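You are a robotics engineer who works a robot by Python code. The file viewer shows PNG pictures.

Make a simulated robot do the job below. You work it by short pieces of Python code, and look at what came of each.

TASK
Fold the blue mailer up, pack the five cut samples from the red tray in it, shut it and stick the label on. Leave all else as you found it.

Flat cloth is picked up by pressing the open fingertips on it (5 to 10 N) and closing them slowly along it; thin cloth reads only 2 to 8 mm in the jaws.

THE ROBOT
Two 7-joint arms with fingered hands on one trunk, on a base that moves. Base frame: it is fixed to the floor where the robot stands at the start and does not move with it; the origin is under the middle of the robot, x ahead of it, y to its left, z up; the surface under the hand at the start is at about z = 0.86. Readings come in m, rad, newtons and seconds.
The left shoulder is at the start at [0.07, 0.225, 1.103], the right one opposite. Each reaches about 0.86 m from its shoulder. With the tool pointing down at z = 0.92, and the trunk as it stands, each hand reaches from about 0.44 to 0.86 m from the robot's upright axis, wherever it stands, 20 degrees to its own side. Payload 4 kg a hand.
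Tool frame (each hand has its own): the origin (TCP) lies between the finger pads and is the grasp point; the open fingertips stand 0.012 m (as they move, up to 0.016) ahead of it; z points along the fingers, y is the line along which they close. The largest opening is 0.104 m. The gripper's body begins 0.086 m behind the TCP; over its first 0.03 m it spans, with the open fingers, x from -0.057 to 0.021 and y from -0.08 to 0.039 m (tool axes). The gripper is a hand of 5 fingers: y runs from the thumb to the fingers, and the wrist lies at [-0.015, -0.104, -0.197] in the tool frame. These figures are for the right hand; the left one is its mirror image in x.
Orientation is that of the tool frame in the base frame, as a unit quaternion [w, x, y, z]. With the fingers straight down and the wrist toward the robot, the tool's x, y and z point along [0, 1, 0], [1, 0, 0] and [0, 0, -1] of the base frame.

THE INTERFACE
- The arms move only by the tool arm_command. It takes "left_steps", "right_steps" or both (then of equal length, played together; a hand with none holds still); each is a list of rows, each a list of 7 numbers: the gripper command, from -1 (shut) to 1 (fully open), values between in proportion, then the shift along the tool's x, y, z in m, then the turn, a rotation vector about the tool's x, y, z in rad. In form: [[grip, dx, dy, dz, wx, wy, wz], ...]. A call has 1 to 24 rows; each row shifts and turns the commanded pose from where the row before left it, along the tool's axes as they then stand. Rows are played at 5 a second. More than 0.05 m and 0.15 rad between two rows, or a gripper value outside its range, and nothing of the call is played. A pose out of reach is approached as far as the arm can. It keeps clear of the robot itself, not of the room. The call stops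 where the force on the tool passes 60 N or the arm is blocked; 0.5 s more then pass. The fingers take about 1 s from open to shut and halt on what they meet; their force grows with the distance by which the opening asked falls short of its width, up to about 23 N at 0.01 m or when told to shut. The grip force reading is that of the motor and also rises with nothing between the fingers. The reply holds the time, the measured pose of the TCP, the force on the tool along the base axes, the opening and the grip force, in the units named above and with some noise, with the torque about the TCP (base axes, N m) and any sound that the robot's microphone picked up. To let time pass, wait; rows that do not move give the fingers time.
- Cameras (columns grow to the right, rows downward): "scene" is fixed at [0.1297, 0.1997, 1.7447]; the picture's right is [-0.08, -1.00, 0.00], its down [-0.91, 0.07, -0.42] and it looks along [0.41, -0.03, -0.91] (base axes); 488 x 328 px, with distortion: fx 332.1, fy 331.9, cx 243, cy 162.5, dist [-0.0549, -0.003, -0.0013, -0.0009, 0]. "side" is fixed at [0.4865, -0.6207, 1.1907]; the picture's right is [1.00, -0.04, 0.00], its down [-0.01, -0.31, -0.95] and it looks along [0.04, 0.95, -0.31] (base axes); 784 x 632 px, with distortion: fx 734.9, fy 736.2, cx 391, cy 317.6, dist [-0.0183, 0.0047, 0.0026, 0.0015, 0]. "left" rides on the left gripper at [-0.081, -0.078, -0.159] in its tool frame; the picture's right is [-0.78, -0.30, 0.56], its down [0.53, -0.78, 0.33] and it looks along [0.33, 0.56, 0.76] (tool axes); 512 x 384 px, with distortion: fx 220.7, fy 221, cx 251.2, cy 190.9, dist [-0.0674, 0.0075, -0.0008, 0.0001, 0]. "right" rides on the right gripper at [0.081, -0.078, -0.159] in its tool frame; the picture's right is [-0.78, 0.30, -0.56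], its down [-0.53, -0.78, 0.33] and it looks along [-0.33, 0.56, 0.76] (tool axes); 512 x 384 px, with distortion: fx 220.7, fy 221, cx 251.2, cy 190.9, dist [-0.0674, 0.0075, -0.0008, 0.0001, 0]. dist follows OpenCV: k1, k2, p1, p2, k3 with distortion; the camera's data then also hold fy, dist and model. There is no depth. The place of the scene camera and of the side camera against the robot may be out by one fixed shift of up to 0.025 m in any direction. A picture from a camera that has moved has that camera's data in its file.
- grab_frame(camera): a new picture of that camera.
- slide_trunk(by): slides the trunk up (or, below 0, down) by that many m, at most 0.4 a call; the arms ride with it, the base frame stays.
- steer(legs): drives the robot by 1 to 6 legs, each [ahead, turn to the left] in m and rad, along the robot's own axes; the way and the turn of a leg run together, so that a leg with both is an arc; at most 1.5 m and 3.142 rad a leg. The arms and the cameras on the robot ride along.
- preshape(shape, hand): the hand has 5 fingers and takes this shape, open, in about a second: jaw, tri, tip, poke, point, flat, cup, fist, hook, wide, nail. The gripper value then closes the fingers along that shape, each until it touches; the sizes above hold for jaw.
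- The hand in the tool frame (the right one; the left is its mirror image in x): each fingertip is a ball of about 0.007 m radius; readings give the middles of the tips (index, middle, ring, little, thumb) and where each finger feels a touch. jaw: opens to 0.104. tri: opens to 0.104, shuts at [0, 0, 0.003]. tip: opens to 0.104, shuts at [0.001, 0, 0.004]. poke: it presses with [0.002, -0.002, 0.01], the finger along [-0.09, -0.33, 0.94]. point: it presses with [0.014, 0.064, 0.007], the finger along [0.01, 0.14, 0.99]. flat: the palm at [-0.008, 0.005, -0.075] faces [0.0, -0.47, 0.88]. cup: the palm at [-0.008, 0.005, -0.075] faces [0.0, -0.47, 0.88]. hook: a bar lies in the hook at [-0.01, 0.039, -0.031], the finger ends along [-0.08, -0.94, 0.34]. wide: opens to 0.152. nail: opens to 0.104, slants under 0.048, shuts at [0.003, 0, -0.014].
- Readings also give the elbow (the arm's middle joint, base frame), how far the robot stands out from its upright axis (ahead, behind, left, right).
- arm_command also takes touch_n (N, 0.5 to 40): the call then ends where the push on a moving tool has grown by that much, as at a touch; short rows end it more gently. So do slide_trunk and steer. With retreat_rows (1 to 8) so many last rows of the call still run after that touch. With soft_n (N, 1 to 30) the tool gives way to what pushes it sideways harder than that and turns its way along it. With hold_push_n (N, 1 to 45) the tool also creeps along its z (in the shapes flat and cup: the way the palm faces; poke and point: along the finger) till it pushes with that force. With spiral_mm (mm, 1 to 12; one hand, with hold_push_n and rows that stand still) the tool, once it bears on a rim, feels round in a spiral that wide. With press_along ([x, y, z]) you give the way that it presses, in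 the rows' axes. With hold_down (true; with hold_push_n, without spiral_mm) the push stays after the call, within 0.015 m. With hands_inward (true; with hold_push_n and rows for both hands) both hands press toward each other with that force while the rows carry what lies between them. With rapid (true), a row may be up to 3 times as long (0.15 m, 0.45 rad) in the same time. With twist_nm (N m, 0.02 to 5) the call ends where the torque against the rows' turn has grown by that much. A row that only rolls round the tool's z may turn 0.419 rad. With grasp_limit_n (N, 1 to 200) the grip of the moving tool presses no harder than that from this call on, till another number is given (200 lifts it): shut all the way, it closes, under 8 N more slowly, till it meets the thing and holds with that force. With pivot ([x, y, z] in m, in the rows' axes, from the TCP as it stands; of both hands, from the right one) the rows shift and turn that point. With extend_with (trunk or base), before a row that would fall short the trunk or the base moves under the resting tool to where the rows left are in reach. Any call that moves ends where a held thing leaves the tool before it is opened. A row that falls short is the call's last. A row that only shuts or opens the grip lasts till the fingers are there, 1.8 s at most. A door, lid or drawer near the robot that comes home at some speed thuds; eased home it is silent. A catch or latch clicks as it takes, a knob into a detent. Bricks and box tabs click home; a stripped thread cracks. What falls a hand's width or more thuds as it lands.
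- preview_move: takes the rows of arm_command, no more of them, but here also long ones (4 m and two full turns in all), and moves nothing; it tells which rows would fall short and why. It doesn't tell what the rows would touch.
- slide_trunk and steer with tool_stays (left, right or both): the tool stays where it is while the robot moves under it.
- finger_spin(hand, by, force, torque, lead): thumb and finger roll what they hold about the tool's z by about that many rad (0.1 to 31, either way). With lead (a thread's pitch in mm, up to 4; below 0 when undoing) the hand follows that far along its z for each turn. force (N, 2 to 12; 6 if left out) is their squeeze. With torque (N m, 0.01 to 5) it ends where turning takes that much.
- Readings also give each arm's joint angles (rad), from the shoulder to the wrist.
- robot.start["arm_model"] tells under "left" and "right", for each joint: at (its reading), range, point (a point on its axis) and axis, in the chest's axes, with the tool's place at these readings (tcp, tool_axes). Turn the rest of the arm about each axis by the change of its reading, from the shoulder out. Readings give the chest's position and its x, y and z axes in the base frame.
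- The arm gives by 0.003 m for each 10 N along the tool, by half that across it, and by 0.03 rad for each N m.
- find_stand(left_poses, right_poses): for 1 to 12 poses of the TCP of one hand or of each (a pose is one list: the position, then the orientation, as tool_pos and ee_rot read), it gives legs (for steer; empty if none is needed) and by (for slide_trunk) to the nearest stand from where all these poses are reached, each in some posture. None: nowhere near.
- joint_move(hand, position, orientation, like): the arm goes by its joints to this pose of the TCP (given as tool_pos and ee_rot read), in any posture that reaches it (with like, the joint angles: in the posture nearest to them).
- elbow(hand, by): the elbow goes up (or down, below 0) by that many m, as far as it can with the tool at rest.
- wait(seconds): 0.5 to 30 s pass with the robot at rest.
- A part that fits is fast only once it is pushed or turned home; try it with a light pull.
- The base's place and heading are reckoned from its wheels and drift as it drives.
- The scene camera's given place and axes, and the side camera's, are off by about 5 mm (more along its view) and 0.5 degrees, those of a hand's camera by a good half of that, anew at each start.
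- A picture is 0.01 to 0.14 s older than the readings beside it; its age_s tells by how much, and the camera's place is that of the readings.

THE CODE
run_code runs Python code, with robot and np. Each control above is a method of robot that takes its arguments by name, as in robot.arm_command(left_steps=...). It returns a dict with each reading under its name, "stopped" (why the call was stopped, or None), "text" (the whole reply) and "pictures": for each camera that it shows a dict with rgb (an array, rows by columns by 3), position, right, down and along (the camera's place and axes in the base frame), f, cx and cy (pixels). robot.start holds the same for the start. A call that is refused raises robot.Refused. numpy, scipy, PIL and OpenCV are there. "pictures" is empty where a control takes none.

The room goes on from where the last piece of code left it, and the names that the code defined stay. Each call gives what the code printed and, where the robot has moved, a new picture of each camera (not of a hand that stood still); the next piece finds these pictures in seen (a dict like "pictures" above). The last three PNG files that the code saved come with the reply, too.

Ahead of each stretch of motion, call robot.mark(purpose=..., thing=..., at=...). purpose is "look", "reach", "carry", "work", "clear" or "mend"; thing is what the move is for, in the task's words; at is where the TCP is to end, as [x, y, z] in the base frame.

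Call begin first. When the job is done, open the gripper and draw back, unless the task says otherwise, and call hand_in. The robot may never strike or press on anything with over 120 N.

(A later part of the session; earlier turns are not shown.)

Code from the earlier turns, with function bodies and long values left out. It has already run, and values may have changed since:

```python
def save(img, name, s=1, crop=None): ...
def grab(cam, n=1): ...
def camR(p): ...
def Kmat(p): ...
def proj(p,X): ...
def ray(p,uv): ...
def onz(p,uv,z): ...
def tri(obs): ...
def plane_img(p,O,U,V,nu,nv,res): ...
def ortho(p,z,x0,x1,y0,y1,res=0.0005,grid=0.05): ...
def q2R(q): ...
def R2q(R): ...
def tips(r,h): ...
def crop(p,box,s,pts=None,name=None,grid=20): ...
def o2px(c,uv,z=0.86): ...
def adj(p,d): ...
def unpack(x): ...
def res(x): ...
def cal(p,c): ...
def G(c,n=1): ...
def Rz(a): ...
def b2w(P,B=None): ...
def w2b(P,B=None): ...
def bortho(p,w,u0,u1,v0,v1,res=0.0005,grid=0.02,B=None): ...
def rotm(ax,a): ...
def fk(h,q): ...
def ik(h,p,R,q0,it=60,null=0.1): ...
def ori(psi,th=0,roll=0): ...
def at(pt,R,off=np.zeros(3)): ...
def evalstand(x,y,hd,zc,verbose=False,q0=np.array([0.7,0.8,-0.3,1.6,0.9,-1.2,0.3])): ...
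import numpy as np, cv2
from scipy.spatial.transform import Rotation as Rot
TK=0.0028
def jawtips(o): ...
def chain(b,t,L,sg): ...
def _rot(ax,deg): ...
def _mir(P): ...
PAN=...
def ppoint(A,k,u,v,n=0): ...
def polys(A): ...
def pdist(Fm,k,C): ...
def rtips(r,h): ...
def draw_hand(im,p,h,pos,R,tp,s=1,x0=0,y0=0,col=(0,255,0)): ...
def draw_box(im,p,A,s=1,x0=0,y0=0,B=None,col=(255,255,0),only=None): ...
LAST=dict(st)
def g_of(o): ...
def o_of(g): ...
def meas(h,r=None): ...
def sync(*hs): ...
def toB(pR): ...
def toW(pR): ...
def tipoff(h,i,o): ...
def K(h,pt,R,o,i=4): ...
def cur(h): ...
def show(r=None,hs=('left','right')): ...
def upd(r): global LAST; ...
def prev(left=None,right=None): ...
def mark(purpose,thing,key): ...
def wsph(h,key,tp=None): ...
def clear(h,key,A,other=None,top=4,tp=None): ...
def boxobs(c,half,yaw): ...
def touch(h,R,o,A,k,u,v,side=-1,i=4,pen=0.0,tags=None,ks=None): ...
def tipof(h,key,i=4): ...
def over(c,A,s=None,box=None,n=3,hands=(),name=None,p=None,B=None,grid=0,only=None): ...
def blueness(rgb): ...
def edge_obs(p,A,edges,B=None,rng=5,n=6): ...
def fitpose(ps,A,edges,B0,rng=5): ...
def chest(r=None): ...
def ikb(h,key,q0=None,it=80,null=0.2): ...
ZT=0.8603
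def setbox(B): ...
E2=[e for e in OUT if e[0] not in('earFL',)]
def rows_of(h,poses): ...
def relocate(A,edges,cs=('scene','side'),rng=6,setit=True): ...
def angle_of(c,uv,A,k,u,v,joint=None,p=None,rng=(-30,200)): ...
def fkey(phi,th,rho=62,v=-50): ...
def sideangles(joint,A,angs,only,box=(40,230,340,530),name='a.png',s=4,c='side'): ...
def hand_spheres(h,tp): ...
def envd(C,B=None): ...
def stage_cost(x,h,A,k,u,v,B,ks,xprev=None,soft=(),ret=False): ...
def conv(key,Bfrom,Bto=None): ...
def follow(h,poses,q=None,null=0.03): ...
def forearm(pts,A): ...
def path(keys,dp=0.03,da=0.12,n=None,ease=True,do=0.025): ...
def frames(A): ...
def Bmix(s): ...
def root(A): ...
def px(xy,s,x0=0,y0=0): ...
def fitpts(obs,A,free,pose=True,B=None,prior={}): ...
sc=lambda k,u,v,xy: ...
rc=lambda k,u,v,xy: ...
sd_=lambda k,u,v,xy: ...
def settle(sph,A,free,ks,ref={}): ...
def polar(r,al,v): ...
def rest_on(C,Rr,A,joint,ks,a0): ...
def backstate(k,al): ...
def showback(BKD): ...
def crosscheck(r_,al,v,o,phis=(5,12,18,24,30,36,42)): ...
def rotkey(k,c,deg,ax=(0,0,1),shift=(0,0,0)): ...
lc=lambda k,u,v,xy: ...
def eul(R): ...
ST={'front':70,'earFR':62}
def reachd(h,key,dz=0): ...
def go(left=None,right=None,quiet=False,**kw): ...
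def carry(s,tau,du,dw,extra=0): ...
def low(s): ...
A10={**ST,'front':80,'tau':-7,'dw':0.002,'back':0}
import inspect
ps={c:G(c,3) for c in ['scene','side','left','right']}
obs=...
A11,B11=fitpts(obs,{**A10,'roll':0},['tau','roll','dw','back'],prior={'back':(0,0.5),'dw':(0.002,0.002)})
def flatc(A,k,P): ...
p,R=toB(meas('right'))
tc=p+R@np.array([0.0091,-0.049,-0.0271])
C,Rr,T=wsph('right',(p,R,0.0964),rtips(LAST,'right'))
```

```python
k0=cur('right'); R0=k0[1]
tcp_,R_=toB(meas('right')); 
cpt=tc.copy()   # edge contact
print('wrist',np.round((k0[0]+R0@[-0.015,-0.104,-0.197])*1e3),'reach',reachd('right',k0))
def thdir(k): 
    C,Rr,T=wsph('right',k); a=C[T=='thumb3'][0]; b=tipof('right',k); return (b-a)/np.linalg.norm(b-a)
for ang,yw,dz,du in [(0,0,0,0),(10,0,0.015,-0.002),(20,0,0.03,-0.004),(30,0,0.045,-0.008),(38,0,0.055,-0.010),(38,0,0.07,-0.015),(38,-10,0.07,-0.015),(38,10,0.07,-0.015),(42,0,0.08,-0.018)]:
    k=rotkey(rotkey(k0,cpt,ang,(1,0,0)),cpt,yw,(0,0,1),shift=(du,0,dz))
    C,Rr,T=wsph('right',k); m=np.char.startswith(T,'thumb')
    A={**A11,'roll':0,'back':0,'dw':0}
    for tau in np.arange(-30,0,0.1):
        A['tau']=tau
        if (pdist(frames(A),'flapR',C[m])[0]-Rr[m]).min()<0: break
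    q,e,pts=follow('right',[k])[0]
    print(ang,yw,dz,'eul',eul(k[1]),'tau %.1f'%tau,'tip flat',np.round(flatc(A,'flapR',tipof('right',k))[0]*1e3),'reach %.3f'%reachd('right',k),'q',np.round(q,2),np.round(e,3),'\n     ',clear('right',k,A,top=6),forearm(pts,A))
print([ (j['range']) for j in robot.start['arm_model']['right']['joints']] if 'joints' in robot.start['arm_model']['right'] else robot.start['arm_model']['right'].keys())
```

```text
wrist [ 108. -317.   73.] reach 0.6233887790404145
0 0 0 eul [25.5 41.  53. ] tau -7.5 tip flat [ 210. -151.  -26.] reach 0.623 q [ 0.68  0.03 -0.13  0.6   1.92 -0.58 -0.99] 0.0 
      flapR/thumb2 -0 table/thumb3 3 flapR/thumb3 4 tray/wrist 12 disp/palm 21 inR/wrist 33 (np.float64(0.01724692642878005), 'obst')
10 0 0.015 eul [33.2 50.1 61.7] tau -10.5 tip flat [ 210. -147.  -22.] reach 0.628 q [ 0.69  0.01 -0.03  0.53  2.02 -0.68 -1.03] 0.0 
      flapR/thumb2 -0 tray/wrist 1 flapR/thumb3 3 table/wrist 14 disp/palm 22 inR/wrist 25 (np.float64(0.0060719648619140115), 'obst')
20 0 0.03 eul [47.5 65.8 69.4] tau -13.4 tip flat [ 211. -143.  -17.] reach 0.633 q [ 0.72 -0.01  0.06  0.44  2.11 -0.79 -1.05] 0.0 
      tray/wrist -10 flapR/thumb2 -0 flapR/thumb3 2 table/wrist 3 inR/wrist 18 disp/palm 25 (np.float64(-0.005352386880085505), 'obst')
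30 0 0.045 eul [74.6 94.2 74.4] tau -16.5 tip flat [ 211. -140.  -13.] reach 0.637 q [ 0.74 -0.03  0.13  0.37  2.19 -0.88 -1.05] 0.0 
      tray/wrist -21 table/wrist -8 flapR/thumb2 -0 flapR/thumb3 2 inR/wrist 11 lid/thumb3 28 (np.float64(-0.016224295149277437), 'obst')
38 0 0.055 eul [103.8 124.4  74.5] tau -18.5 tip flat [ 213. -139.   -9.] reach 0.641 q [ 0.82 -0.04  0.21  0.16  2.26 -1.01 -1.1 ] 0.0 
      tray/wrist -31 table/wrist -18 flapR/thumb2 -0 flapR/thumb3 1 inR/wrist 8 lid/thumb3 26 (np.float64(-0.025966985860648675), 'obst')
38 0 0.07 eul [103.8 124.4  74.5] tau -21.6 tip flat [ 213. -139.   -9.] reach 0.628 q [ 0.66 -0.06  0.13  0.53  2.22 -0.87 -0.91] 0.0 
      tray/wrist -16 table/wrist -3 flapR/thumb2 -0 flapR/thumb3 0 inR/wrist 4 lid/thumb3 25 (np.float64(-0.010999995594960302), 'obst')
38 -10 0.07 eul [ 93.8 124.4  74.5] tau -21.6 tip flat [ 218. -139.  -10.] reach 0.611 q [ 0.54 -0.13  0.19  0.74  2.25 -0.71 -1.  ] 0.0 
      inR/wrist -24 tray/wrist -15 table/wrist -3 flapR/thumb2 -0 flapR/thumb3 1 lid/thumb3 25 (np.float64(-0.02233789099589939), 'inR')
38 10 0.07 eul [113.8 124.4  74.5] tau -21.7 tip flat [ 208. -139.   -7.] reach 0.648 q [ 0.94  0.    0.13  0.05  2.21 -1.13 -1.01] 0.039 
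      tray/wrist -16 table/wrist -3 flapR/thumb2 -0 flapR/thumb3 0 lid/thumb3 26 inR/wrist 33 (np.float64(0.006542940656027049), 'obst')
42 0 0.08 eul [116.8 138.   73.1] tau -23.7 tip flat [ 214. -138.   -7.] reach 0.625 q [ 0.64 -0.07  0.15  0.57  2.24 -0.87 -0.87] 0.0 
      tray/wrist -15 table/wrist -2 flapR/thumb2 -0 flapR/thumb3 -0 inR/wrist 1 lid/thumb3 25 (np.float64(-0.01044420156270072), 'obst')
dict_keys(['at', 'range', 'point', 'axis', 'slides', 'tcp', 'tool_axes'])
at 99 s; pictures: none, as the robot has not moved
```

```python
print(np.round(jawtips(0.104)*1e3,1)); print(np.round(rtips(LAST,'right')*1e3,1))
for roll in (-4,-3,-2,0,2,3,4):
    k=K('left',[-0.027,0.028,TK+0.008],ori(-4,-2,roll),0.104,0)
    print(roll,[round(tipof('left',k,i)[2]*1e3,1) for i in range(5)])
HOLD3=K('left',[-0.027,0.028,TK+0.008],ori(-4,-2,0),0.104,0)
for a in (120,125,128,131,134,137):
    print(a,clear('left',HOLD3,{**ST,'back':a},top=5))
print(robot.start['arm_model']['right']['range'],robot.start['arm_model']['left']['range'])
```

```text
[[  6.  59.   3.]
 [-11.  59.   4.]
 [-28.  60.   0.]
 [-43.  57. -19.]
 [  0. -59.   2.]]
[[  5.8  59.3   2.7]
 [-11.4  58.9   3.5]
 [-26.9  59.7   0.6]
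 [-42.8  56.4 -19.6]
 [ -0.4 -57.5   1. ]]
-4 [np.float64(10.8), np.float64(8.6), np.float64(11.4), np.float64(29.4), np.float64(15.5)]
-3 [np.float64(10.8), np.float64(8.9), np.float64(12.0), np.float64(30.3), np.float64(15.6)]
-2 [np.float64(10.8), np.float64(9.2), np.float64(12.6), np.float64(31.1), np.float64(15.7)]
0 [np.float64(10.8), np.float64(9.8), np.float64(13.8), np.float64(32.9), np.float64(15.9)]
2 [np.float64(10.8), np.float64(10.4), np.float64(14.9), np.float64(34.6), np.float64(16.1)]
3 [np.float64(10.8), np.float64(10.7), np.float64(15.5), np.float64(35.4), np.float64(16.2)]
4 [np.float64(10.8), np.float64(11.0), np.float64(16.1), np.float64(36.2), np.float64(16.3)]
120 base/middle3 -2 table/middle3 1 front/thumb1 8 base/middle2 16 front/thumb3 34
125 base/middle3 -2 table/middle3 1 front/thumb1 8 base/middle2 16 front/thumb3 34
128 base/middle3 -2 table/middle3 1 front/thumb1 8 base/middle2 16 lid/palm 27
131 base/middle3 -2 table/middle3 1 front/thumb1 8 base/middle2 16 lid/palm 18
134 base/middle3 -2 table/middle3 1 tuck/flange 4 front/thumb1 8 lid/palm 10
137 tuck/flange -11 base/middle3 -2 lid/palm 1 table/middle3 1 front/thumb1 8
[[-1.15192, 2.96706], [-0.40143, 2.56563], [-2.56563, 2.56563], [0.03491, 2.51327], [-2.86234, 2.86234], [-2.00713, 2.00713], [-3.00197, 3.00197]] [[-1.15192, 2.96706], [-0.40143, 2.56563], [-2.56563, 2.56563], [0.03491, 2.51327], [-2.86234, 2.86234], [-2.00713, 2.00713], [-3.00197, 3.00197]]
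at 99 s; pictures: none, as the robot has not moved
```

```python
HOLD3=K('left',[-0.027,0.028,TK+0.008],ori(-4,-2,2.7),0.104,0)
kL=cur('left'); k1=(kL[0]+[0,0,0.003],kL[1],0.04); k2=(HOLD3[0]+[0,0,0.011],HOLD3[1],0.104)
P=[k1]+path([k1,k2],dp=0.02,da=0.12)
print(len(P))
for k in P: print(np.round(k[0]*1e3),round(k[2],3),clear('left',k,{**A11,'front':74},top=3))
mark('work','blue mailer: hold its base down',HOLD3)
r=go(left=P,quiet=True)
r=go(left=[k2]*7,hold_push_n=24,hold_down=True); show(hs=('right',))
ps={c:G(c,3) for c in ['scene','side','right']}
A12={**ST,'back':13}
over('scene',A12,4,(130,70,400,290),name='a.png',p=ps['scene'])
over('side',A12,name='b.png',p=ps['side'])
over('right',A12,name='c.png',p=ps['right'])
```

```text
5
[-89.  26.  49.] 0.04 front/thumb3 12 front/thumb2 18 table/thumb3 29
[-88.  28.  45.] 0.051 front/thumb3 18 front/thumb2 21 table/thumb3 27
[-87.  32.  38.] 0.072 front/thumb2 24 base/middle3 24 table/thumb3 26
[-86.  36.  31.] 0.093 base/middle3 12 table/middle3 19 front/thumb2 21
[-85.  38.  27.] 0.104 base/middle3 6 front/thumb1 13 table/middle3 13
t 102.5 stopped: None
left tcp [-83.9  38.5  11.5] err [-2.3  1.3 10.6] rot err 0.064 F [-4.9  2.8 22.1] open 0.0961 ff 0.1 
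    thumb [-143.    42.8    7.3] index [-27.   29.4  10.2] q [ 0.18  0.66 -0.91  2.23 -0.04 -1.42  0.99] elbow [-0.02  0.42  1.02]
   | left_mean force: [-2.04, 0.75, 11.8]
   | left_still pressing with: 24
   | left_touch: [-, [0.0074, 0.0608, 0.011], -, -, -]
   | right_mean force: [0.13, -0.14, -0.18]
   | left joints allow a turn about the tool's z of: [4.538, -1.222]
t 102.5 stopped: None
right tcp [ 261.6 -159.1   39.9] err [-2.3  2.4  3.7] rot err 0.004 F [-0.3  0.2 -0.4] open 0.1018 ff 0.1 
    thumb [ 208.4 -148.1   16.3] index [ 314.8 -162.2   66.7] q [ 0.68  0.04 -0.14  0.6   1.92 -0.57 -0.99] elbow [ 0.21 -0.21  1.05]
   | left_mean force: [-2.04, 0.75, 11.8]
   | left_still pressing with: 24
   | left_touch: [-, [0.0074, 0.0608, 0.011], -, -, -]
   | right_mean force: [0.13, -0.14, -0.18]
   | left joints allow a turn about the tool's z of: [4.538, -1.222]
at 103 s; pictures: scene, right, left, side, a.png, b.png, c.png
```

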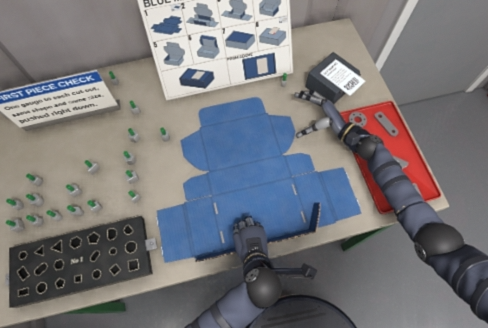

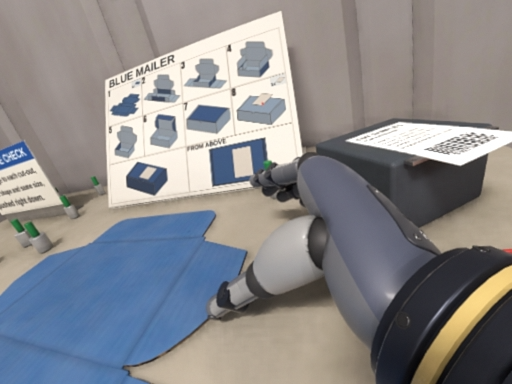

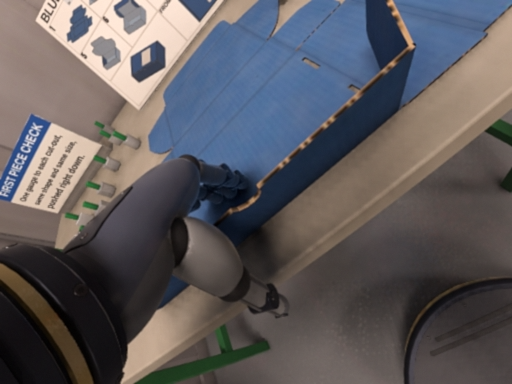

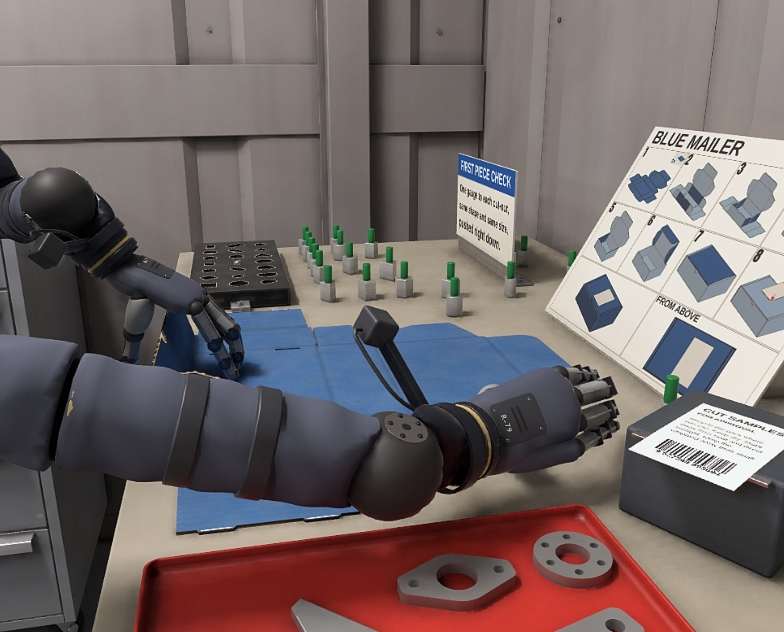

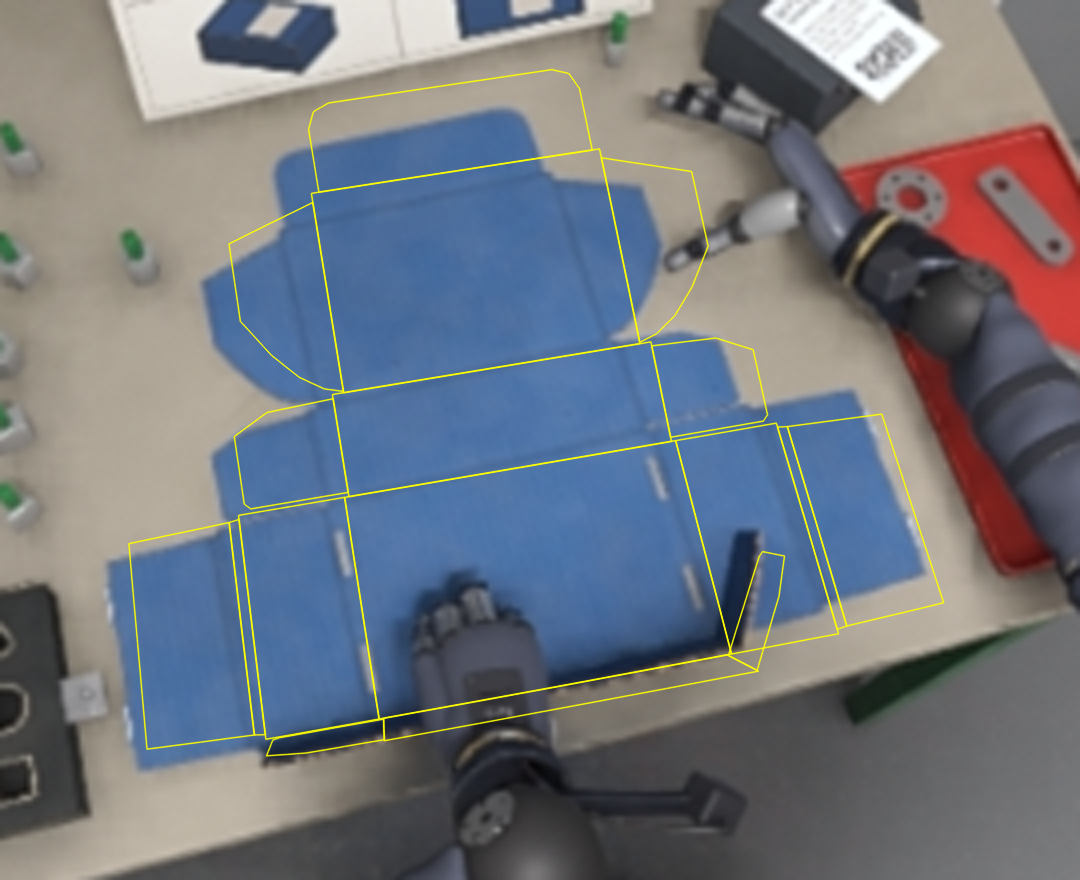

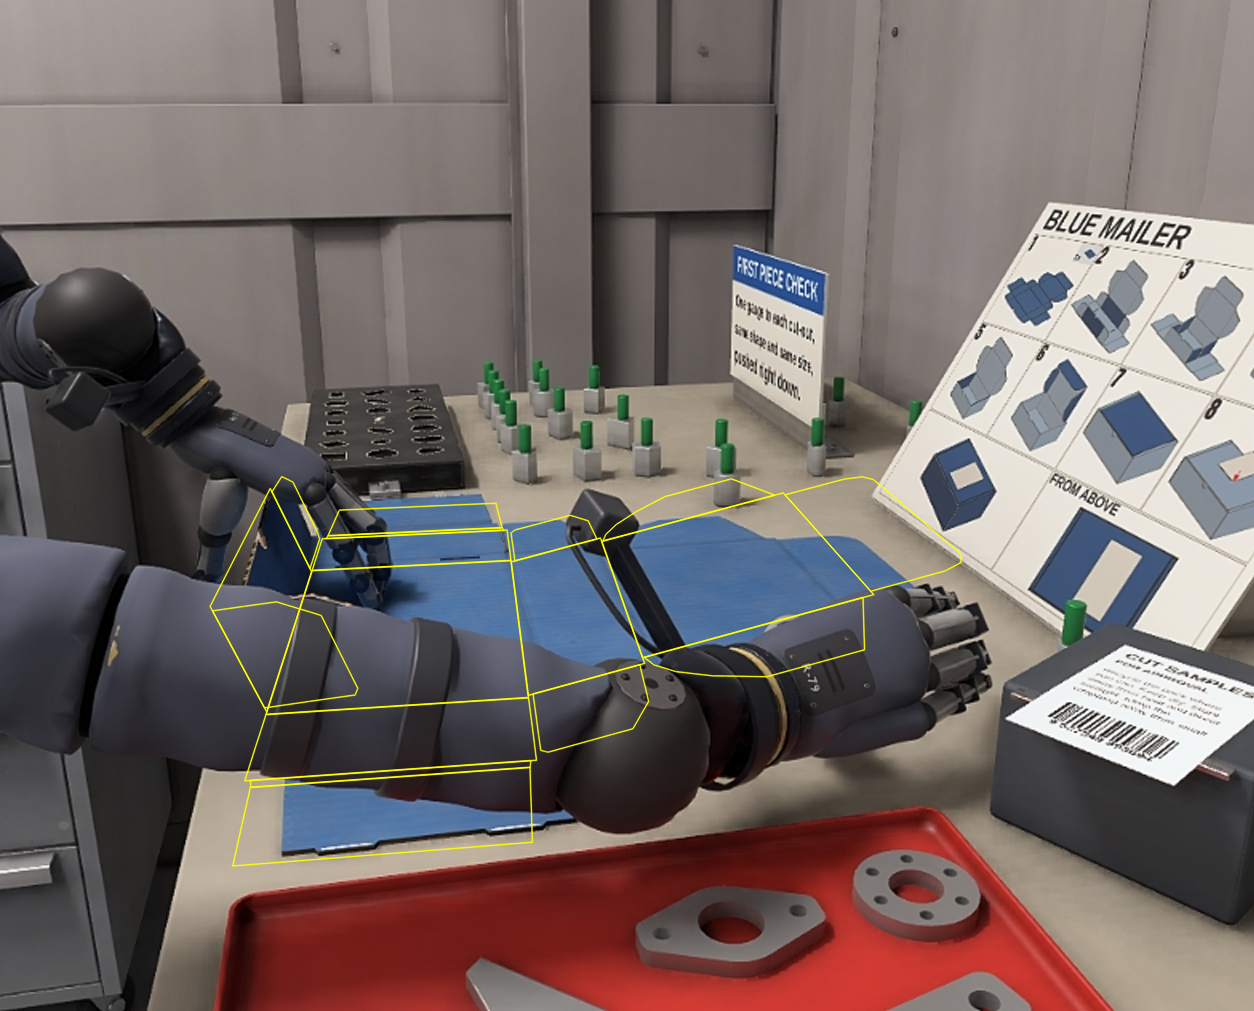

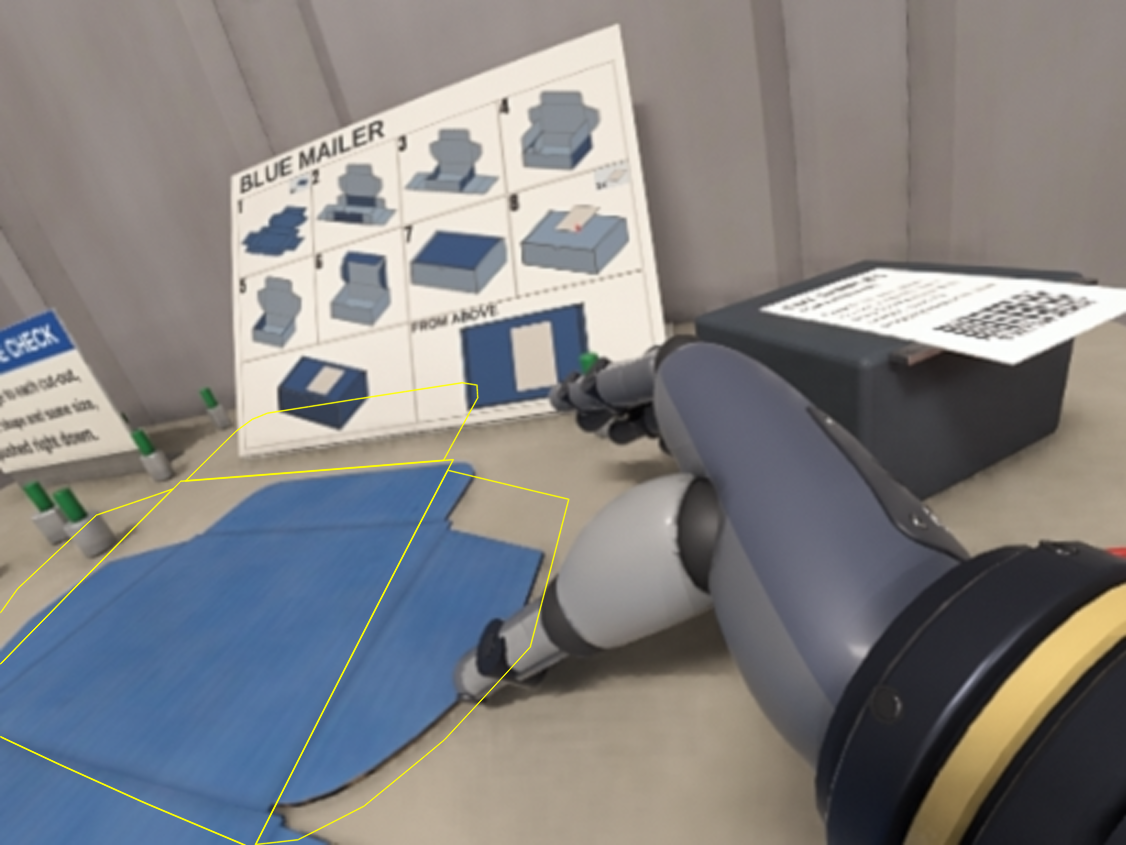

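```python
ps={c:G(c,3) for c in ['scene','side','left','right']}
obs=[sc('inL',70,268.5,(108,563)),sc('inL',-70,268.5,(139,769)),sc('inR',70,-268.5,(855,391)),sc('inR',-70,-268.5,(924,573)),sc('flapL',271,171,(203,283)),sc('flapR',271,-171,(641,186)),sc('flapR',213,-171,(661,247)),
     sd_('inR',-70,-268.5,(283,853))]
A12,B12=fitpts(obs,dict(ST),[])
setbox(B12)
relocate(dict(ST),E2)
over('scene',ST,4,(130,70,400,290),name='a.png',p=ps['scene'])
im=bortho(ps['scene'],0.002,-0.14,0.12,0.2,0.42,res=0.0003); save(im,'b.png')
over('side',ST,4,(180,230,400,380),name='c.png',p=ps['side'])
print(w2b([0.298,0.422,ZT]))
```

```text
{} o [0.3599 0.1483 0.8603] yaw 9.10 res [ 0.2  0.2  0.1 -0.  -0.9 -0.3 -0.1 -0.1 -0.4 -0.8 -0.2 -0.2  0.5  0.6 -0.1  0.2]
box moved [-0.5  0.5  0. ] deg -0.04 n 143 sd 0.65 -> o [0.3594 0.1487 0.8603] yaw 9.06
[-0.0176  0.2795  0.    ]
at 107 s; pictures: a.png, b.png, c.png
```

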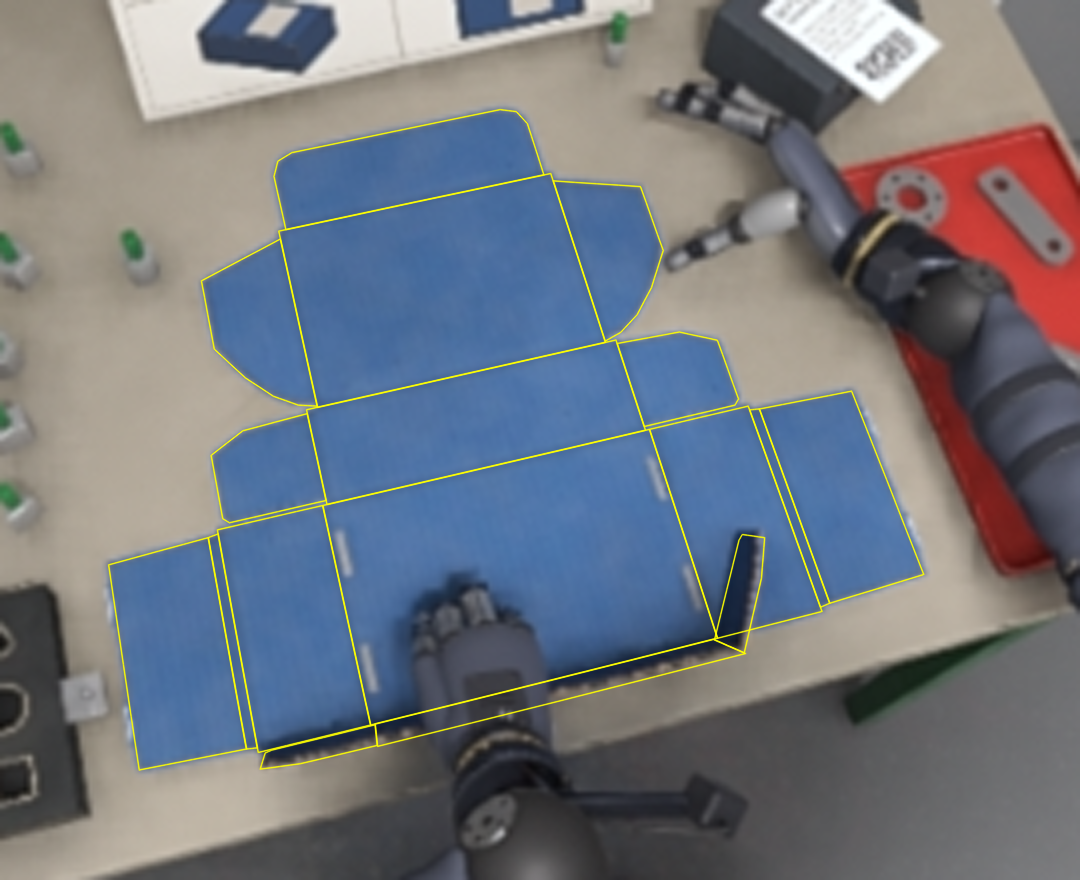

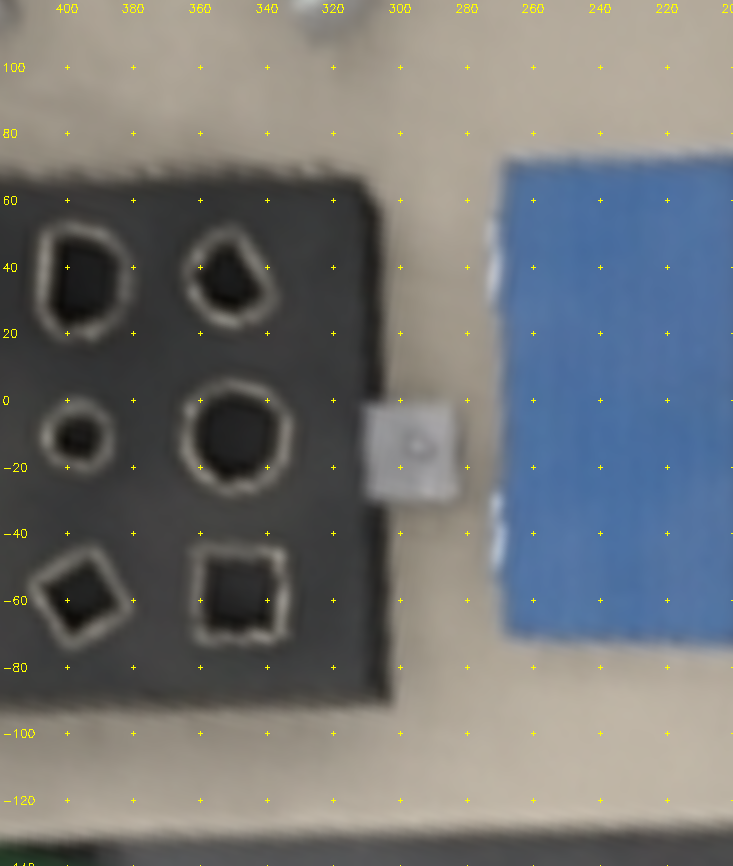

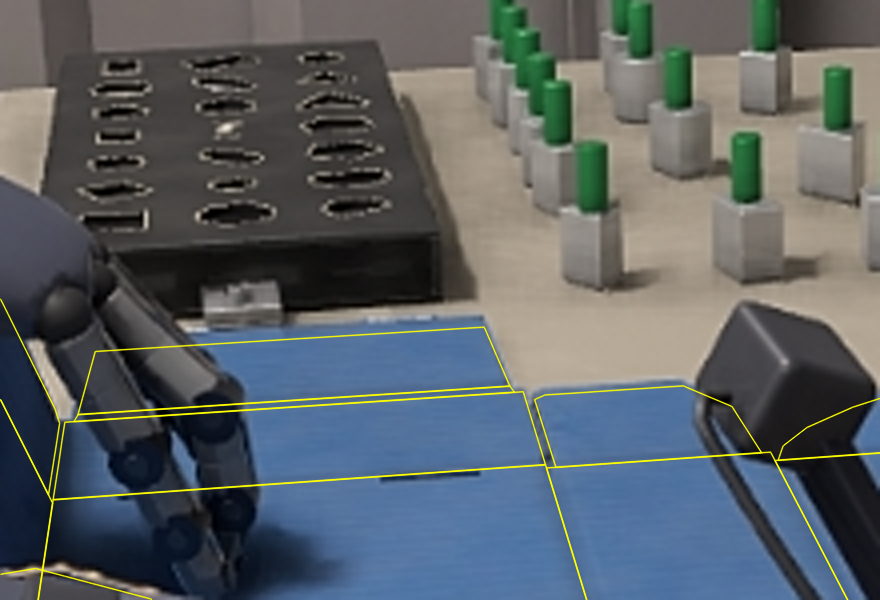

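```python
sync('right')
def Abeta(b,front=68,**k):
    # base lifted by b about the back crease, back wall flat on the table
    R=_rot([0,1,0],b); c0=np.array([-0.077,0,TK/2]); c1=np.array([0.077,0,TK/2]); p=c1+R@(c0-c1)
    return {**ST,'front':front,'back':b,'tau':b,'du':p[0]-c0[0],'dw':p[2]-c0[2],**k}
A=Abeta(50); print(np.round(ppoint(A,'lid',299,0)*1e3,1),np.round(ppoint(A,'front',-150,0)*1e3,1))
def pinchL(A,pitch,v=0.025,u=-120,o=0.0,psi=0):
    return K('left',ppoint(A,'front',u,v*1e3),ori(psi,pitch),o,None)
for b in (0,20,40,55,65,75):
    A=Abeta(b)
    for pit in sorted({max(-40,90-(b+68)-7+d) for d in (0,12,24)}):
        k=pinchL(A,pit); q,e,pts=follow('left',[k])[0]
        print(b,'pitch',pit,np.round(k[0]*1e3),np.round(q,2),round(e,3),clear('left',k,A,top=4))
```

```text
[299.    0.    1.4] [ 12.3   0.  183.8]
0 pitch 15 [-93.  25.  41.] [ 0.06  0.63 -0.95  2.32 -0.42 -1.42  1.16] 0.0 front/index3 -2 front/index2 6 table/thumb3 27 base/middle3 27
0 pitch 27 [-93.  25.  41.] [-0.04  0.64 -1.    2.27 -0.76 -1.29  1.3 ] 0.0 front/thumb3 -2 front/index2 3 table/thumb3 25 base/middle3 29
0 pitch 39 [-93.  25.  41.] [-0.12  0.64 -1.02  2.17 -1.11 -1.19  1.49] 0.0 front/thumb3 -3 front/index2 0 table/thumb3 25 base/thumb3 28
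20 pitch -5 [-69.  25.  97.] [ 0.39  0.54 -0.77  2.3   0.23 -1.81  0.99] 0.0 front/index3 -2 front/index2 6 base/middle3 27 earFL/little3 42
20 pitch 7 [-69.  25.  97.] [ 0.28  0.58 -0.84  2.38 -0.05 -1.67  1.02] 0.0 front/thumb3 -2 front/index2 3 base/middle3 29 earFL/little2 42
20 pitch 19 [-69.  25.  97.] [ 0.16  0.62 -0.92  2.4  -0.37 -1.51  1.09] 0.0 front/thumb3 -3 front/index2 0 base/thumb3 28 earFL/little2 40
40 pitch -25 [-28.  25. 141.] [ 0.74  0.49 -0.74  1.97  0.77 -1.98  0.98] 0.0 front/index3 -2 front/index2 6 base/middle3 27 earFL/little3 42
40 pitch -13 [-28.  25. 141.] [ 0.62  0.49 -0.7   2.13  0.52 -1.94  0.94] 0.0 front/thumb3 -2 front/index2 3 base/middle3 29 earFL/little2 42
40 pitch -1 [-28.  25. 141.] [ 0.52  0.51 -0.73  2.26  0.28 -1.84  0.94] 0.0 front/thumb3 -3 front/index2 0 base/thumb3 28 earFL/little2 40
55 pitch -40 [ 12.  25. 164.] [ 1.    0.45 -0.86  1.58  1.07 -1.99  0.91] 0.0 front/index3 -2 front/index2 6 base/middle3 27 earFL/little3 42
55 pitch -28 [ 12.  25. 164.] [ 0.88  0.46 -0.76  1.79  0.85 -1.98  0.91] 0.0 front/thumb3 -2 front/index2 3 base/middle3 29 earFL/little2 42
55 pitch -16 [ 12.  25. 164.] [ 0.76  0.45 -0.69  1.97  0.62 -1.95  0.89] 0.0 front/thumb3 -3 front/index2 0 base/thumb3 28 earFL/little2 40
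65 pitch -40 [ 41.  25. 172.] [ 1.05  0.4  -0.84  1.45  1.03 -1.99  0.83] 0.001 front/thumb3 -2 front/index2 4 base/middle3 29 earFL/little3 42
65 pitch -38 [ 41.  25. 172.] [ 1.03  0.4  -0.82  1.49  1.   -1.99  0.83] 0.0 front/thumb3 -2 front/index2 3 base/middle3 29 earFL/little2 42
65 pitch -26 [ 41.  25. 172.] [ 0.9   0.41 -0.71  1.7   0.78 -1.97  0.83] 0.0 front/thumb3 -3 front/index2 0 base/thumb3 28 earFL/little2 40
75 pitch -40 [ 71.  25. 176.] [ 1.08  0.33 -0.79  1.29  0.95 -1.99  0.72] 0.001 front/thumb3 -2 front/index2 1 base/thumb3 28 earFL/little2 40
75 pitch -36 [ 71.  25. 176.] [ 1.04  0.33 -0.75  1.38  0.88 -1.98  0.73] 0.0 front/thumb3 -3 front/index2 0 base/thumb3 28 earFL/little2 40
at 107 s; pictures: none, as the robot has not moved
```

```python
def mind(h,key,A,other=None,skip=('back','lid','earBR','flapR','tuck','earBL','flapL')):
    C,Rr,T=wsph(h,key); Fm=frames(A); d=min((pdist(Fm,k,C)[0]-Rr).min() for k in PAN if k not in skip)
    if other is not None:
        C2,R2,T2=wsph('left' if h=='right' else 'right',other); d=min(d,(np.linalg.norm(C[:,None]-C2[None],axis=2)-Rr[:,None]-R2[None]).min())
    return d
out=[]
Ab=[(Abeta(b),pinchL(Abeta(b),p)) for b,p in ((35,-5),(55,-22),(68,-32))]
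for o in (0.0,0.104):
  for psi in (0,20,40,60,80,100,120):
    for pit in (-10,5,20,35):
        for roll in (-15,0,15,30,45):
            R=ori(psi,pit,roll); tp=jawtips(o)@R.T; i=int(np.argmin(tp[:,2]))
            k=K('right',[0.125,-0.088,TK+0.007],R,o,i)
            d=min(mind('right',k,A,kl) for A,kl in Ab)
            if d<0.0: continue
            q,e,pts=follow('right',[k])[0]
            f=min(forearm(pts,A)[0] for A,_ in Ab)
            out.append((min(d,f),d,f,o,psi,pit,roll,i,e,q))
out.sort(key=lambda a:-a[0])
for a in [a for a in out if a[8]<0.003][:30]: print('%.0f %.0f'%(a[1]*1e3,a[2]*1e3),a[3:8],np.round(a[9],2))
```

```text
14 41 (0.0, 100, -10, 0, 0) [ 1.2  -0.24 -0.93  0.12  1.29 -1.27 -1.59]
10 47 (0.0, 100, 5, 0, 4) [ 1.15 -0.18 -0.76  0.13  1.41 -1.31 -1.75]
8 21 (0.0, 60, 5, 30, 2) [ 0.94  0.06 -0.8   0.62  1.54 -1.2  -0.77]
8 26 (0.0, 40, -10, 45, 3) [ 1.01 -0.02 -0.81  0.42  1.6  -1.26 -0.5 ]
5 41 (0.0, 80, -10, 15, 2) [ 1.13 -0.14 -0.98  0.32  1.37 -1.35 -1.1 ]
2 75 (0.104, 100, -10, 0, 1) [ 1.07  0.03 -0.95  0.62  1.28 -1.38 -1.41]
4 -15 (0.0, 40, 5, 45, 3) [ 0.77  0.15 -0.76  0.88  1.58 -1.01 -0.36]
8 -15 (0.0, 60, 20, 30, 2) [ 0.75  0.14 -0.66  0.85  1.6  -1.05 -0.82]
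2 -15 (0.0, 60, 20, 45, 3) [ 0.8   0.08 -0.61  0.65  1.72 -1.18 -0.78]
18 -16 (0.104, 40, 20, 45, 4) [ 0.93 -0.05 -0.5   0.3   1.74 -0.9  -0.86]
18 -22 (0.104, 60, 35, 30, 4) [ 0.87 -0.04 -0.43  0.42  1.75 -1.   -1.21]
at 107 s; pictures: none, as the robot has not moved
```

```python
from scipy.optimize import minimize
def evalpress(x,o,bs,verbose=False,i=None):
    psi,pit,roll,u,v=x; R=ori(psi,pit,roll); tp=jawtips(o)@R.T; i=int(np.argmin(tp[:,2])) if i is None else i
    k=K('right',[u/1e3,v/1e3,TK+0.007],R,o,i)
    q,e,pts=follow('right',[k])[0]
    ds=[];fs=[]
    for b in bs:
        A=Abeta(b); kl=pinchL(A,max(-32,15-0.7*b)); ds.append(mind('right',k,A,kl)); fs.append(forearm(pts,A)[0])
        if verbose: print('  b',b,clear('right',k,A,kl,top=5),forearm(pts,A))
    if verbose: print(np.round(x,1),'tip',i,np.round(tp[:,2]*1e3-tp[i,2]*1e3,1),'q',np.round(q,2),e,'reach %.3f'%reachd('right',k))
    return min(ds),min(fs),reachd('right',k),k
res_=[]
for o in (0.0,0.05,0.104):
    for x0 in ([90,5,0,130,-92],[60,15,25,130,-92],[45,25,45,130,-92]):
        def cost(x):
            d,f,rc_,k=evalpress(x,o,(45,60))
            tilt=np.degrees(np.arccos(-k[1][2,2]))
            return -min(d,f,0.025)*1e3+max(0,rc_-0.628)*3e3+max(0,x[3]-134)*2+max(0,-x[4]-98)*2+0.05*tilt
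        s=minimize(cost,x0,method='Nelder-Mead',options=dict(maxfev=120,initial_simplex=np.array(x0)+np.r_[np.zeros((1,5)),np.diag([15,10,10,4,5])]))
        print('o',o,'cost',round(s.fun,1)); evalpress(s.x,o,(45,60),True)
```

```text
o 0.0 cost -24.9
  b 45 back/middle3 -2 table/middle3 -0 lid/ring3 0 earBR/thumb3 1 flapR/ring3 9 (np.float64(0.08064539406917706), 'earFR')
  b 60 back/middle3 -2 table/middle3 -0 lid/ring3 0 earBR/thumb3 1 flapR/ring3 9 (np.float64(0.06314008327659898), 'earFR')
[ 90.1   0.4   2.6 134.  -95.5] tip 1 [ 0.8  0.   3.3 14.6  1.4] q [ 1.03 -0.02 -0.86  0.54  1.37 -1.27 -1.35] 3.8898885231775927e-16 reach 0.628
o 0.0 cost -23.1
  b 45 back/little3 -2 table/ring3 -0 lid/little3 0 flapR/little3 1 earBR/little3 5 (np.float64(0.059188903052067844), 'inR')
  b 60 back/little3 -2 table/ring3 -0 lid/little3 0 flapR/little3 1 earBR/little3 5 (np.float64(0.029403184612822382), 'inR')
[ 47.1   2.4  37.6 133.8 -93.2] tip 2 [16.9  6.6  0.   0.4 13.6] q [ 0.93  0.07 -0.78  0.61  1.57 -1.14 -0.58] 1.8565055778769562e-16 reach 0.622
o 0.0 cost -22.0
  b 45 back/little3 -2 table/little3 0 back/little2 4 lid/little2 5 lid/little3 5 (np.float64(0.058194322000680566), 'inR')
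  b 60 back/little3 -2 table/little3 0 back/little2 4 lid/little2 5 lid/little3 5 (np.float64(0.028521596795807215), 'inR')
[ 26.5 -12.9  49.2 134.2 -87.5] tip 3 [26.6 13.7  4.   0.  24.7] q [ 0.95  0.03 -0.8   0.54  1.62 -1.15 -0.3 ] 4.092738274571515e-16 reach 0.628
o 0.05 cost -21.6
  b 45 back/thumb3 -2 table/thumb3 -0 lid/thumb3 11 earBR/thumb3 12 flapR/thumb3 15 (np.float64(0.0651750660831632), 'inR')
  b 60 back/thumb3 -2 table/thumb3 -0 lid/thumb3 11 earBR/thumb3 12 flapR/thumb3 15 (np.float64(0.036747967210293726), 'inR')
[ 84.5  18.4   0.7 133.1 -95.9] tip 4 [19.3 18.6 22.5 36.8  0. ] q [ 0.95 -0.02 -0.66  0.53  1.51 -1.16 -1.49] 3.3675114523976736e-16 reach 0.628
o 0.05 cost -19.9
  b 45 back/thumb3 -2 table/thumb3 -1 earBR/thumb3 10 lid/thumb3 11 flapR/thumb3 14 (np.float64(0.051333520354303906), 'inR')
  b 60 back/thumb3 -2 table/thumb3 -1 earBR/thumb3 10 lid/thumb3 11 flapR/thumb3 14 (np.float64(0.021902800518982336), 'inR')
[ 66.1  21.   16.6 133.  -97.8] tip 4 [22.8 17.5 16.7 26.   0. ] q [ 0.91  0.01 -0.63  0.53  1.57 -1.05 -1.17] 3.0379587083242676e-16 reach 0.628
o 0.05 cost -9.8
  b 45 lid/ring3 -2 back/thumb3 -2 table/thumb3 -1 lid/ring2 13 earBR/thumb3 14 (np.float64(0.04293621639094434), 'inR')
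  b 60 lid/ring3 -2 back/thumb3 -2 table/thumb3 -1 earFR/cam 12 lid/ring2 13 (np.float64(0.012278615644006528), 'inR')
[ 45.6  14.7  33.1 133.9 -91.6] tip 4 [16.   6.4  0.8  5.   0. ] q [ 0.9   0.02 -0.67  0.53  1.59 -0.93 -0.75] 3.4738717122303883e-16 reach 0.628
o 0.104 cost -11.8
  b 45 back/thumb3 -1 table/thumb3 2 earBR/thumb3 10 lid/thumb3 10 flapR/thumb3 12 (np.float64(0.060153550978795246), 'inR')
  b 60 back/thumb3 -1 table/thumb3 2 earBR/thumb3 10 lid/thumb3 10 flapR/thumb3 12 (np.float64(0.031631819620351324), 'inR')
[ 91.1  24.7  -6.  133.9 -97.3] tip 4 [47.4 48.3 54.1 71.6  0. ] q [ 0.93 -0.05 -0.6   0.53  1.55 -1.21 -1.7 ] 3.566513362897295e-16 reach 0.628
o 0.104 cost -6.8
  b 45 back/thumb3 -1 table/thumb3 1 earBR/thumb3 11 lid/thumb3 12 flapR/thumb3 15 (np.float64(0.03881038202328214), 'inR')
  b 60 back/thumb3 -1 table/thumb3 1 earFR/cam 9 earBR/thumb3 11 lid/thumb3 12 (np.float64(0.008575653691056735), 'inR')
[ 53.3  25.4  26.9 132.  -97.3] tip 4 [47.1 38.6 34.5 41.9  0. ] q [ 0.88 -0.   -0.57  0.54  1.64 -0.9  -1.  ] 3.429304936392431e-16 reach 0.628
o 0.104 cost -23.9
  b 45 back/thumb3 -0 lid/ring3 0 table/thumb3 3 lid/ring2 15 back/thumb2 20 (np.float64(0.05054423176704371), 'earFR')
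  b 60 back/thumb3 0 lid/ring3 0 table/thumb3 3 lid/ring2 15 back/thumb2 20 (np.float64(0.03371286557234427), 'earFR')
[ 31.4   4.5  21.9 133.  -87.4] tip 4 [ 9.9  2.6  0.1 11.8  0. ] q [ 0.97  0.01 -0.94  0.64  1.28 -0.74 -0.23] 3.5625471385857527e-16 reach 0.620
at 107 s; pictures: none, as the robot has not moved
```

```python
show()
evalpress([33,10,22,128,-88],0.104,(45,55,62,66),True,i=4)
PR=K('right',[0.128,-0.088,TK+0.008],ori(33,10,22),0.104,4)
kR=cur('right'); 
up=lambda k,dz,o=None:(k[0]+[0,0,dz],k[1],k[2] if o is None else o)
Rm=Rot.from_matrix(kR[1])*Rot.from_rotvec(0.35*(Rot.from_matrix(kR[1]).inv()*Rot.from_matrix(PR[1])).as_rotvec())
mid=K('right',[0.172,-0.150,0.038],Rm.as_matrix(),0.104,4)
PRp=path([kR,mid,up(PR,0.018),up(PR,0.004)],dp=0.025,da=0.12)
kL=cur('left'); mL=toB(meas('left'))
PIN=pinchL(ST,17,v=0.024,u=-120)
l1=(np.array([mL[0][0]-0.002,mL[0][1],0.022]),ori(-4,1,1.5),0.095)
PLp=path([kL,l1,(PIN[0]+[0.001,0,-0.002],ori(-1,14),0.03),PIN],dp=0.012,da=0.1,do=0.025)
print(len(PRp),len(PLp))
F=follow('right',PRp)
for k,(q,e,pts) in zip(PRp,F): print('R',np.round(tipof('right',k)*1e3),round(e,3),'%.3f'%reachd('right',k),clear('right',k,ST,PIN,top=3),forearm(pts,ST))
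for k in PLp: print('L',np.round(k[0]*1e3),round(k[2],3),clear('left',k,ST,top=3))
prev(right=PRp)
```

```text
t 102.5 stopped: None
left tcp [-86.5  32.9  11.5] err [-2.2  1.5 10.6] rot err 0.064 F [-4.7  3.1 22.1] open 0.0961 ff 0.1 
    thumb [-145.1   40.9    7.3] index [-30.3  20.2  10.2] q [ 0.18  0.66 -0.91  2.23 -0.04 -1.42  0.99] elbow [-0.02  0.42  1.02]
right tcp [ 246.  -186.    39.9] err [0. 0. 0.] rot err 0.000 F [-0.3  0.2 -0.4] open 0.1018 ff 0.1 
    thumb [ 193.6 -171.7   16.3] index [ 298.9 -192.5   66.7] q [ 0.68  0.04 -0.14  0.6   1.92 -0.57 -0.99] elbow [ 0.21 -0.21  1.05]
   | left_mean force: [-2.04, 0.75, 11.8]
   | left_still pressing with: 24
   | left_touch: [-, [0.0074, 0.0608, 0.011], -, -, -]
   | right_mean force: [0.13, -0.14, -0.18]
   | left joints allow a turn about the tool's z of: [4.538, -1.222]
  b 45 back/thumb3 -0 table/thumb3 3 lid/ring3 10 earBR/thumb3 20 back/thumb2 20 (np.float64(0.045464269204170384), 'earFR')
  b 55 back/thumb3 -0 table/thumb3 3 lid/ring3 10 earBR/thumb3 20 back/thumb2 20 (np.float64(0.03260969163534289), 'earFR')
  b 62 back/thumb3 -0 front/cam 0 table/thumb3 3 earFR/cam 4 lid/ring3 10 (np.float64(0.0219878617010578), 'inR')
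  b 66 front/cam -13 earFR/cam -5 back/thumb3 -0 table/thumb3 3 lid/ring3 10 (np.float64(0.01724306560063099), 'inR')
[ 33  10  22 128 -88] tip 4 [20.3 13.1 10.5 21.7  0. ] q [ 0.9   0.08 -0.93  0.81  1.25 -0.68 -0.2 ] 1.4657949536120974e-16 reach 0.604
9 7
R [ 190. -169.   22.] 0.0 0.617 table/thumb3 13 flapR/thumb3 15 disp/palm 29 (np.float64(0.035635801333166274), 'obst')
R [ 181. -160.   32.] 0.0 0.606 table/thumb3 23 flapR/thumb3 24 earBR/thumb3 36 (np.float64(0.06289706925031038), 'obst')
R [ 173. -151.   38.] 0.0 0.598 flapR/thumb3 29 table/thumb3 29 earBR/thumb3 34 (np.float64(0.08490719028723692), 'obst')
R [ 163. -139.   39.] 0.0 0.594 flapR/thumb3 29 earBR/thumb3 30 table/thumb3 30 (np.float64(0.10281121064136362), 'obst')
R [ 154. -127.   39.] 0.0 0.591 earBR/thumb3 28 flapR/thumb3 30 table/thumb3 31 (np.float64(0.12144489770789269), 'obst')
R [ 144. -113.   39.] 0.0 0.590 earBR/thumb3 29 back/thumb3 29 flapR/thumb3 30 (np.float64(0.1405877155291579), 'obst')
R [ 135. -100.   37.] 0.0 0.592 back/thumb3 27 earBR/thumb3 29 table/thumb3 30 (np.float64(0.14153499179127157), 'earFR')
R [128. -88.  27.] 0.0 0.598 back/thumb3 17 table/thumb3 20 lid/thumb3 26 (np.float64(0.1316817074411753), 'earFR')
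R [128. -88.  15.] 0.0 0.602 back/thumb3 5 table/thumb3 8 lid/ring3 15 (np.float64(0.12389736020983982), 'earFR')
L [-85.  32.   6.] 0.103 base/index3 -8 table/middle3 -8 front/thumb1 5
L [-88.  33.  18.] 0.098 base/middle3 2 table/middle3 5 front/thumb1 15
L [-89.  31.  28.] 0.083 base/middle3 16 table/middle3 19 front/thumb1 26
L [-90.  27.  35.] 0.06 table/thumb3 20 base/middle3 24 front/index3 26
L [-91.  24.  39.] 0.036 front/index3 16 table/thumb3 21 front/thumb2 22
L [-91.  24.  41.] 0.012 front/index3 4 front/index2 13 table/thumb3 25
L [-92.  24.  42.] 0.0 front/index3 -2 front/index2 5 table/thumb3 27
every row is in reach
right fingertips at the last pose, as now bent (base frame): [[0.59, 0.157, 0.892], [0.6, 0.146, 0.885], [0.611, 0.134, 0.883], [0.62, 0.113, 0.893], [0.501, 0.081, 0.872]]
at 109 s; pictures: scene, side
```

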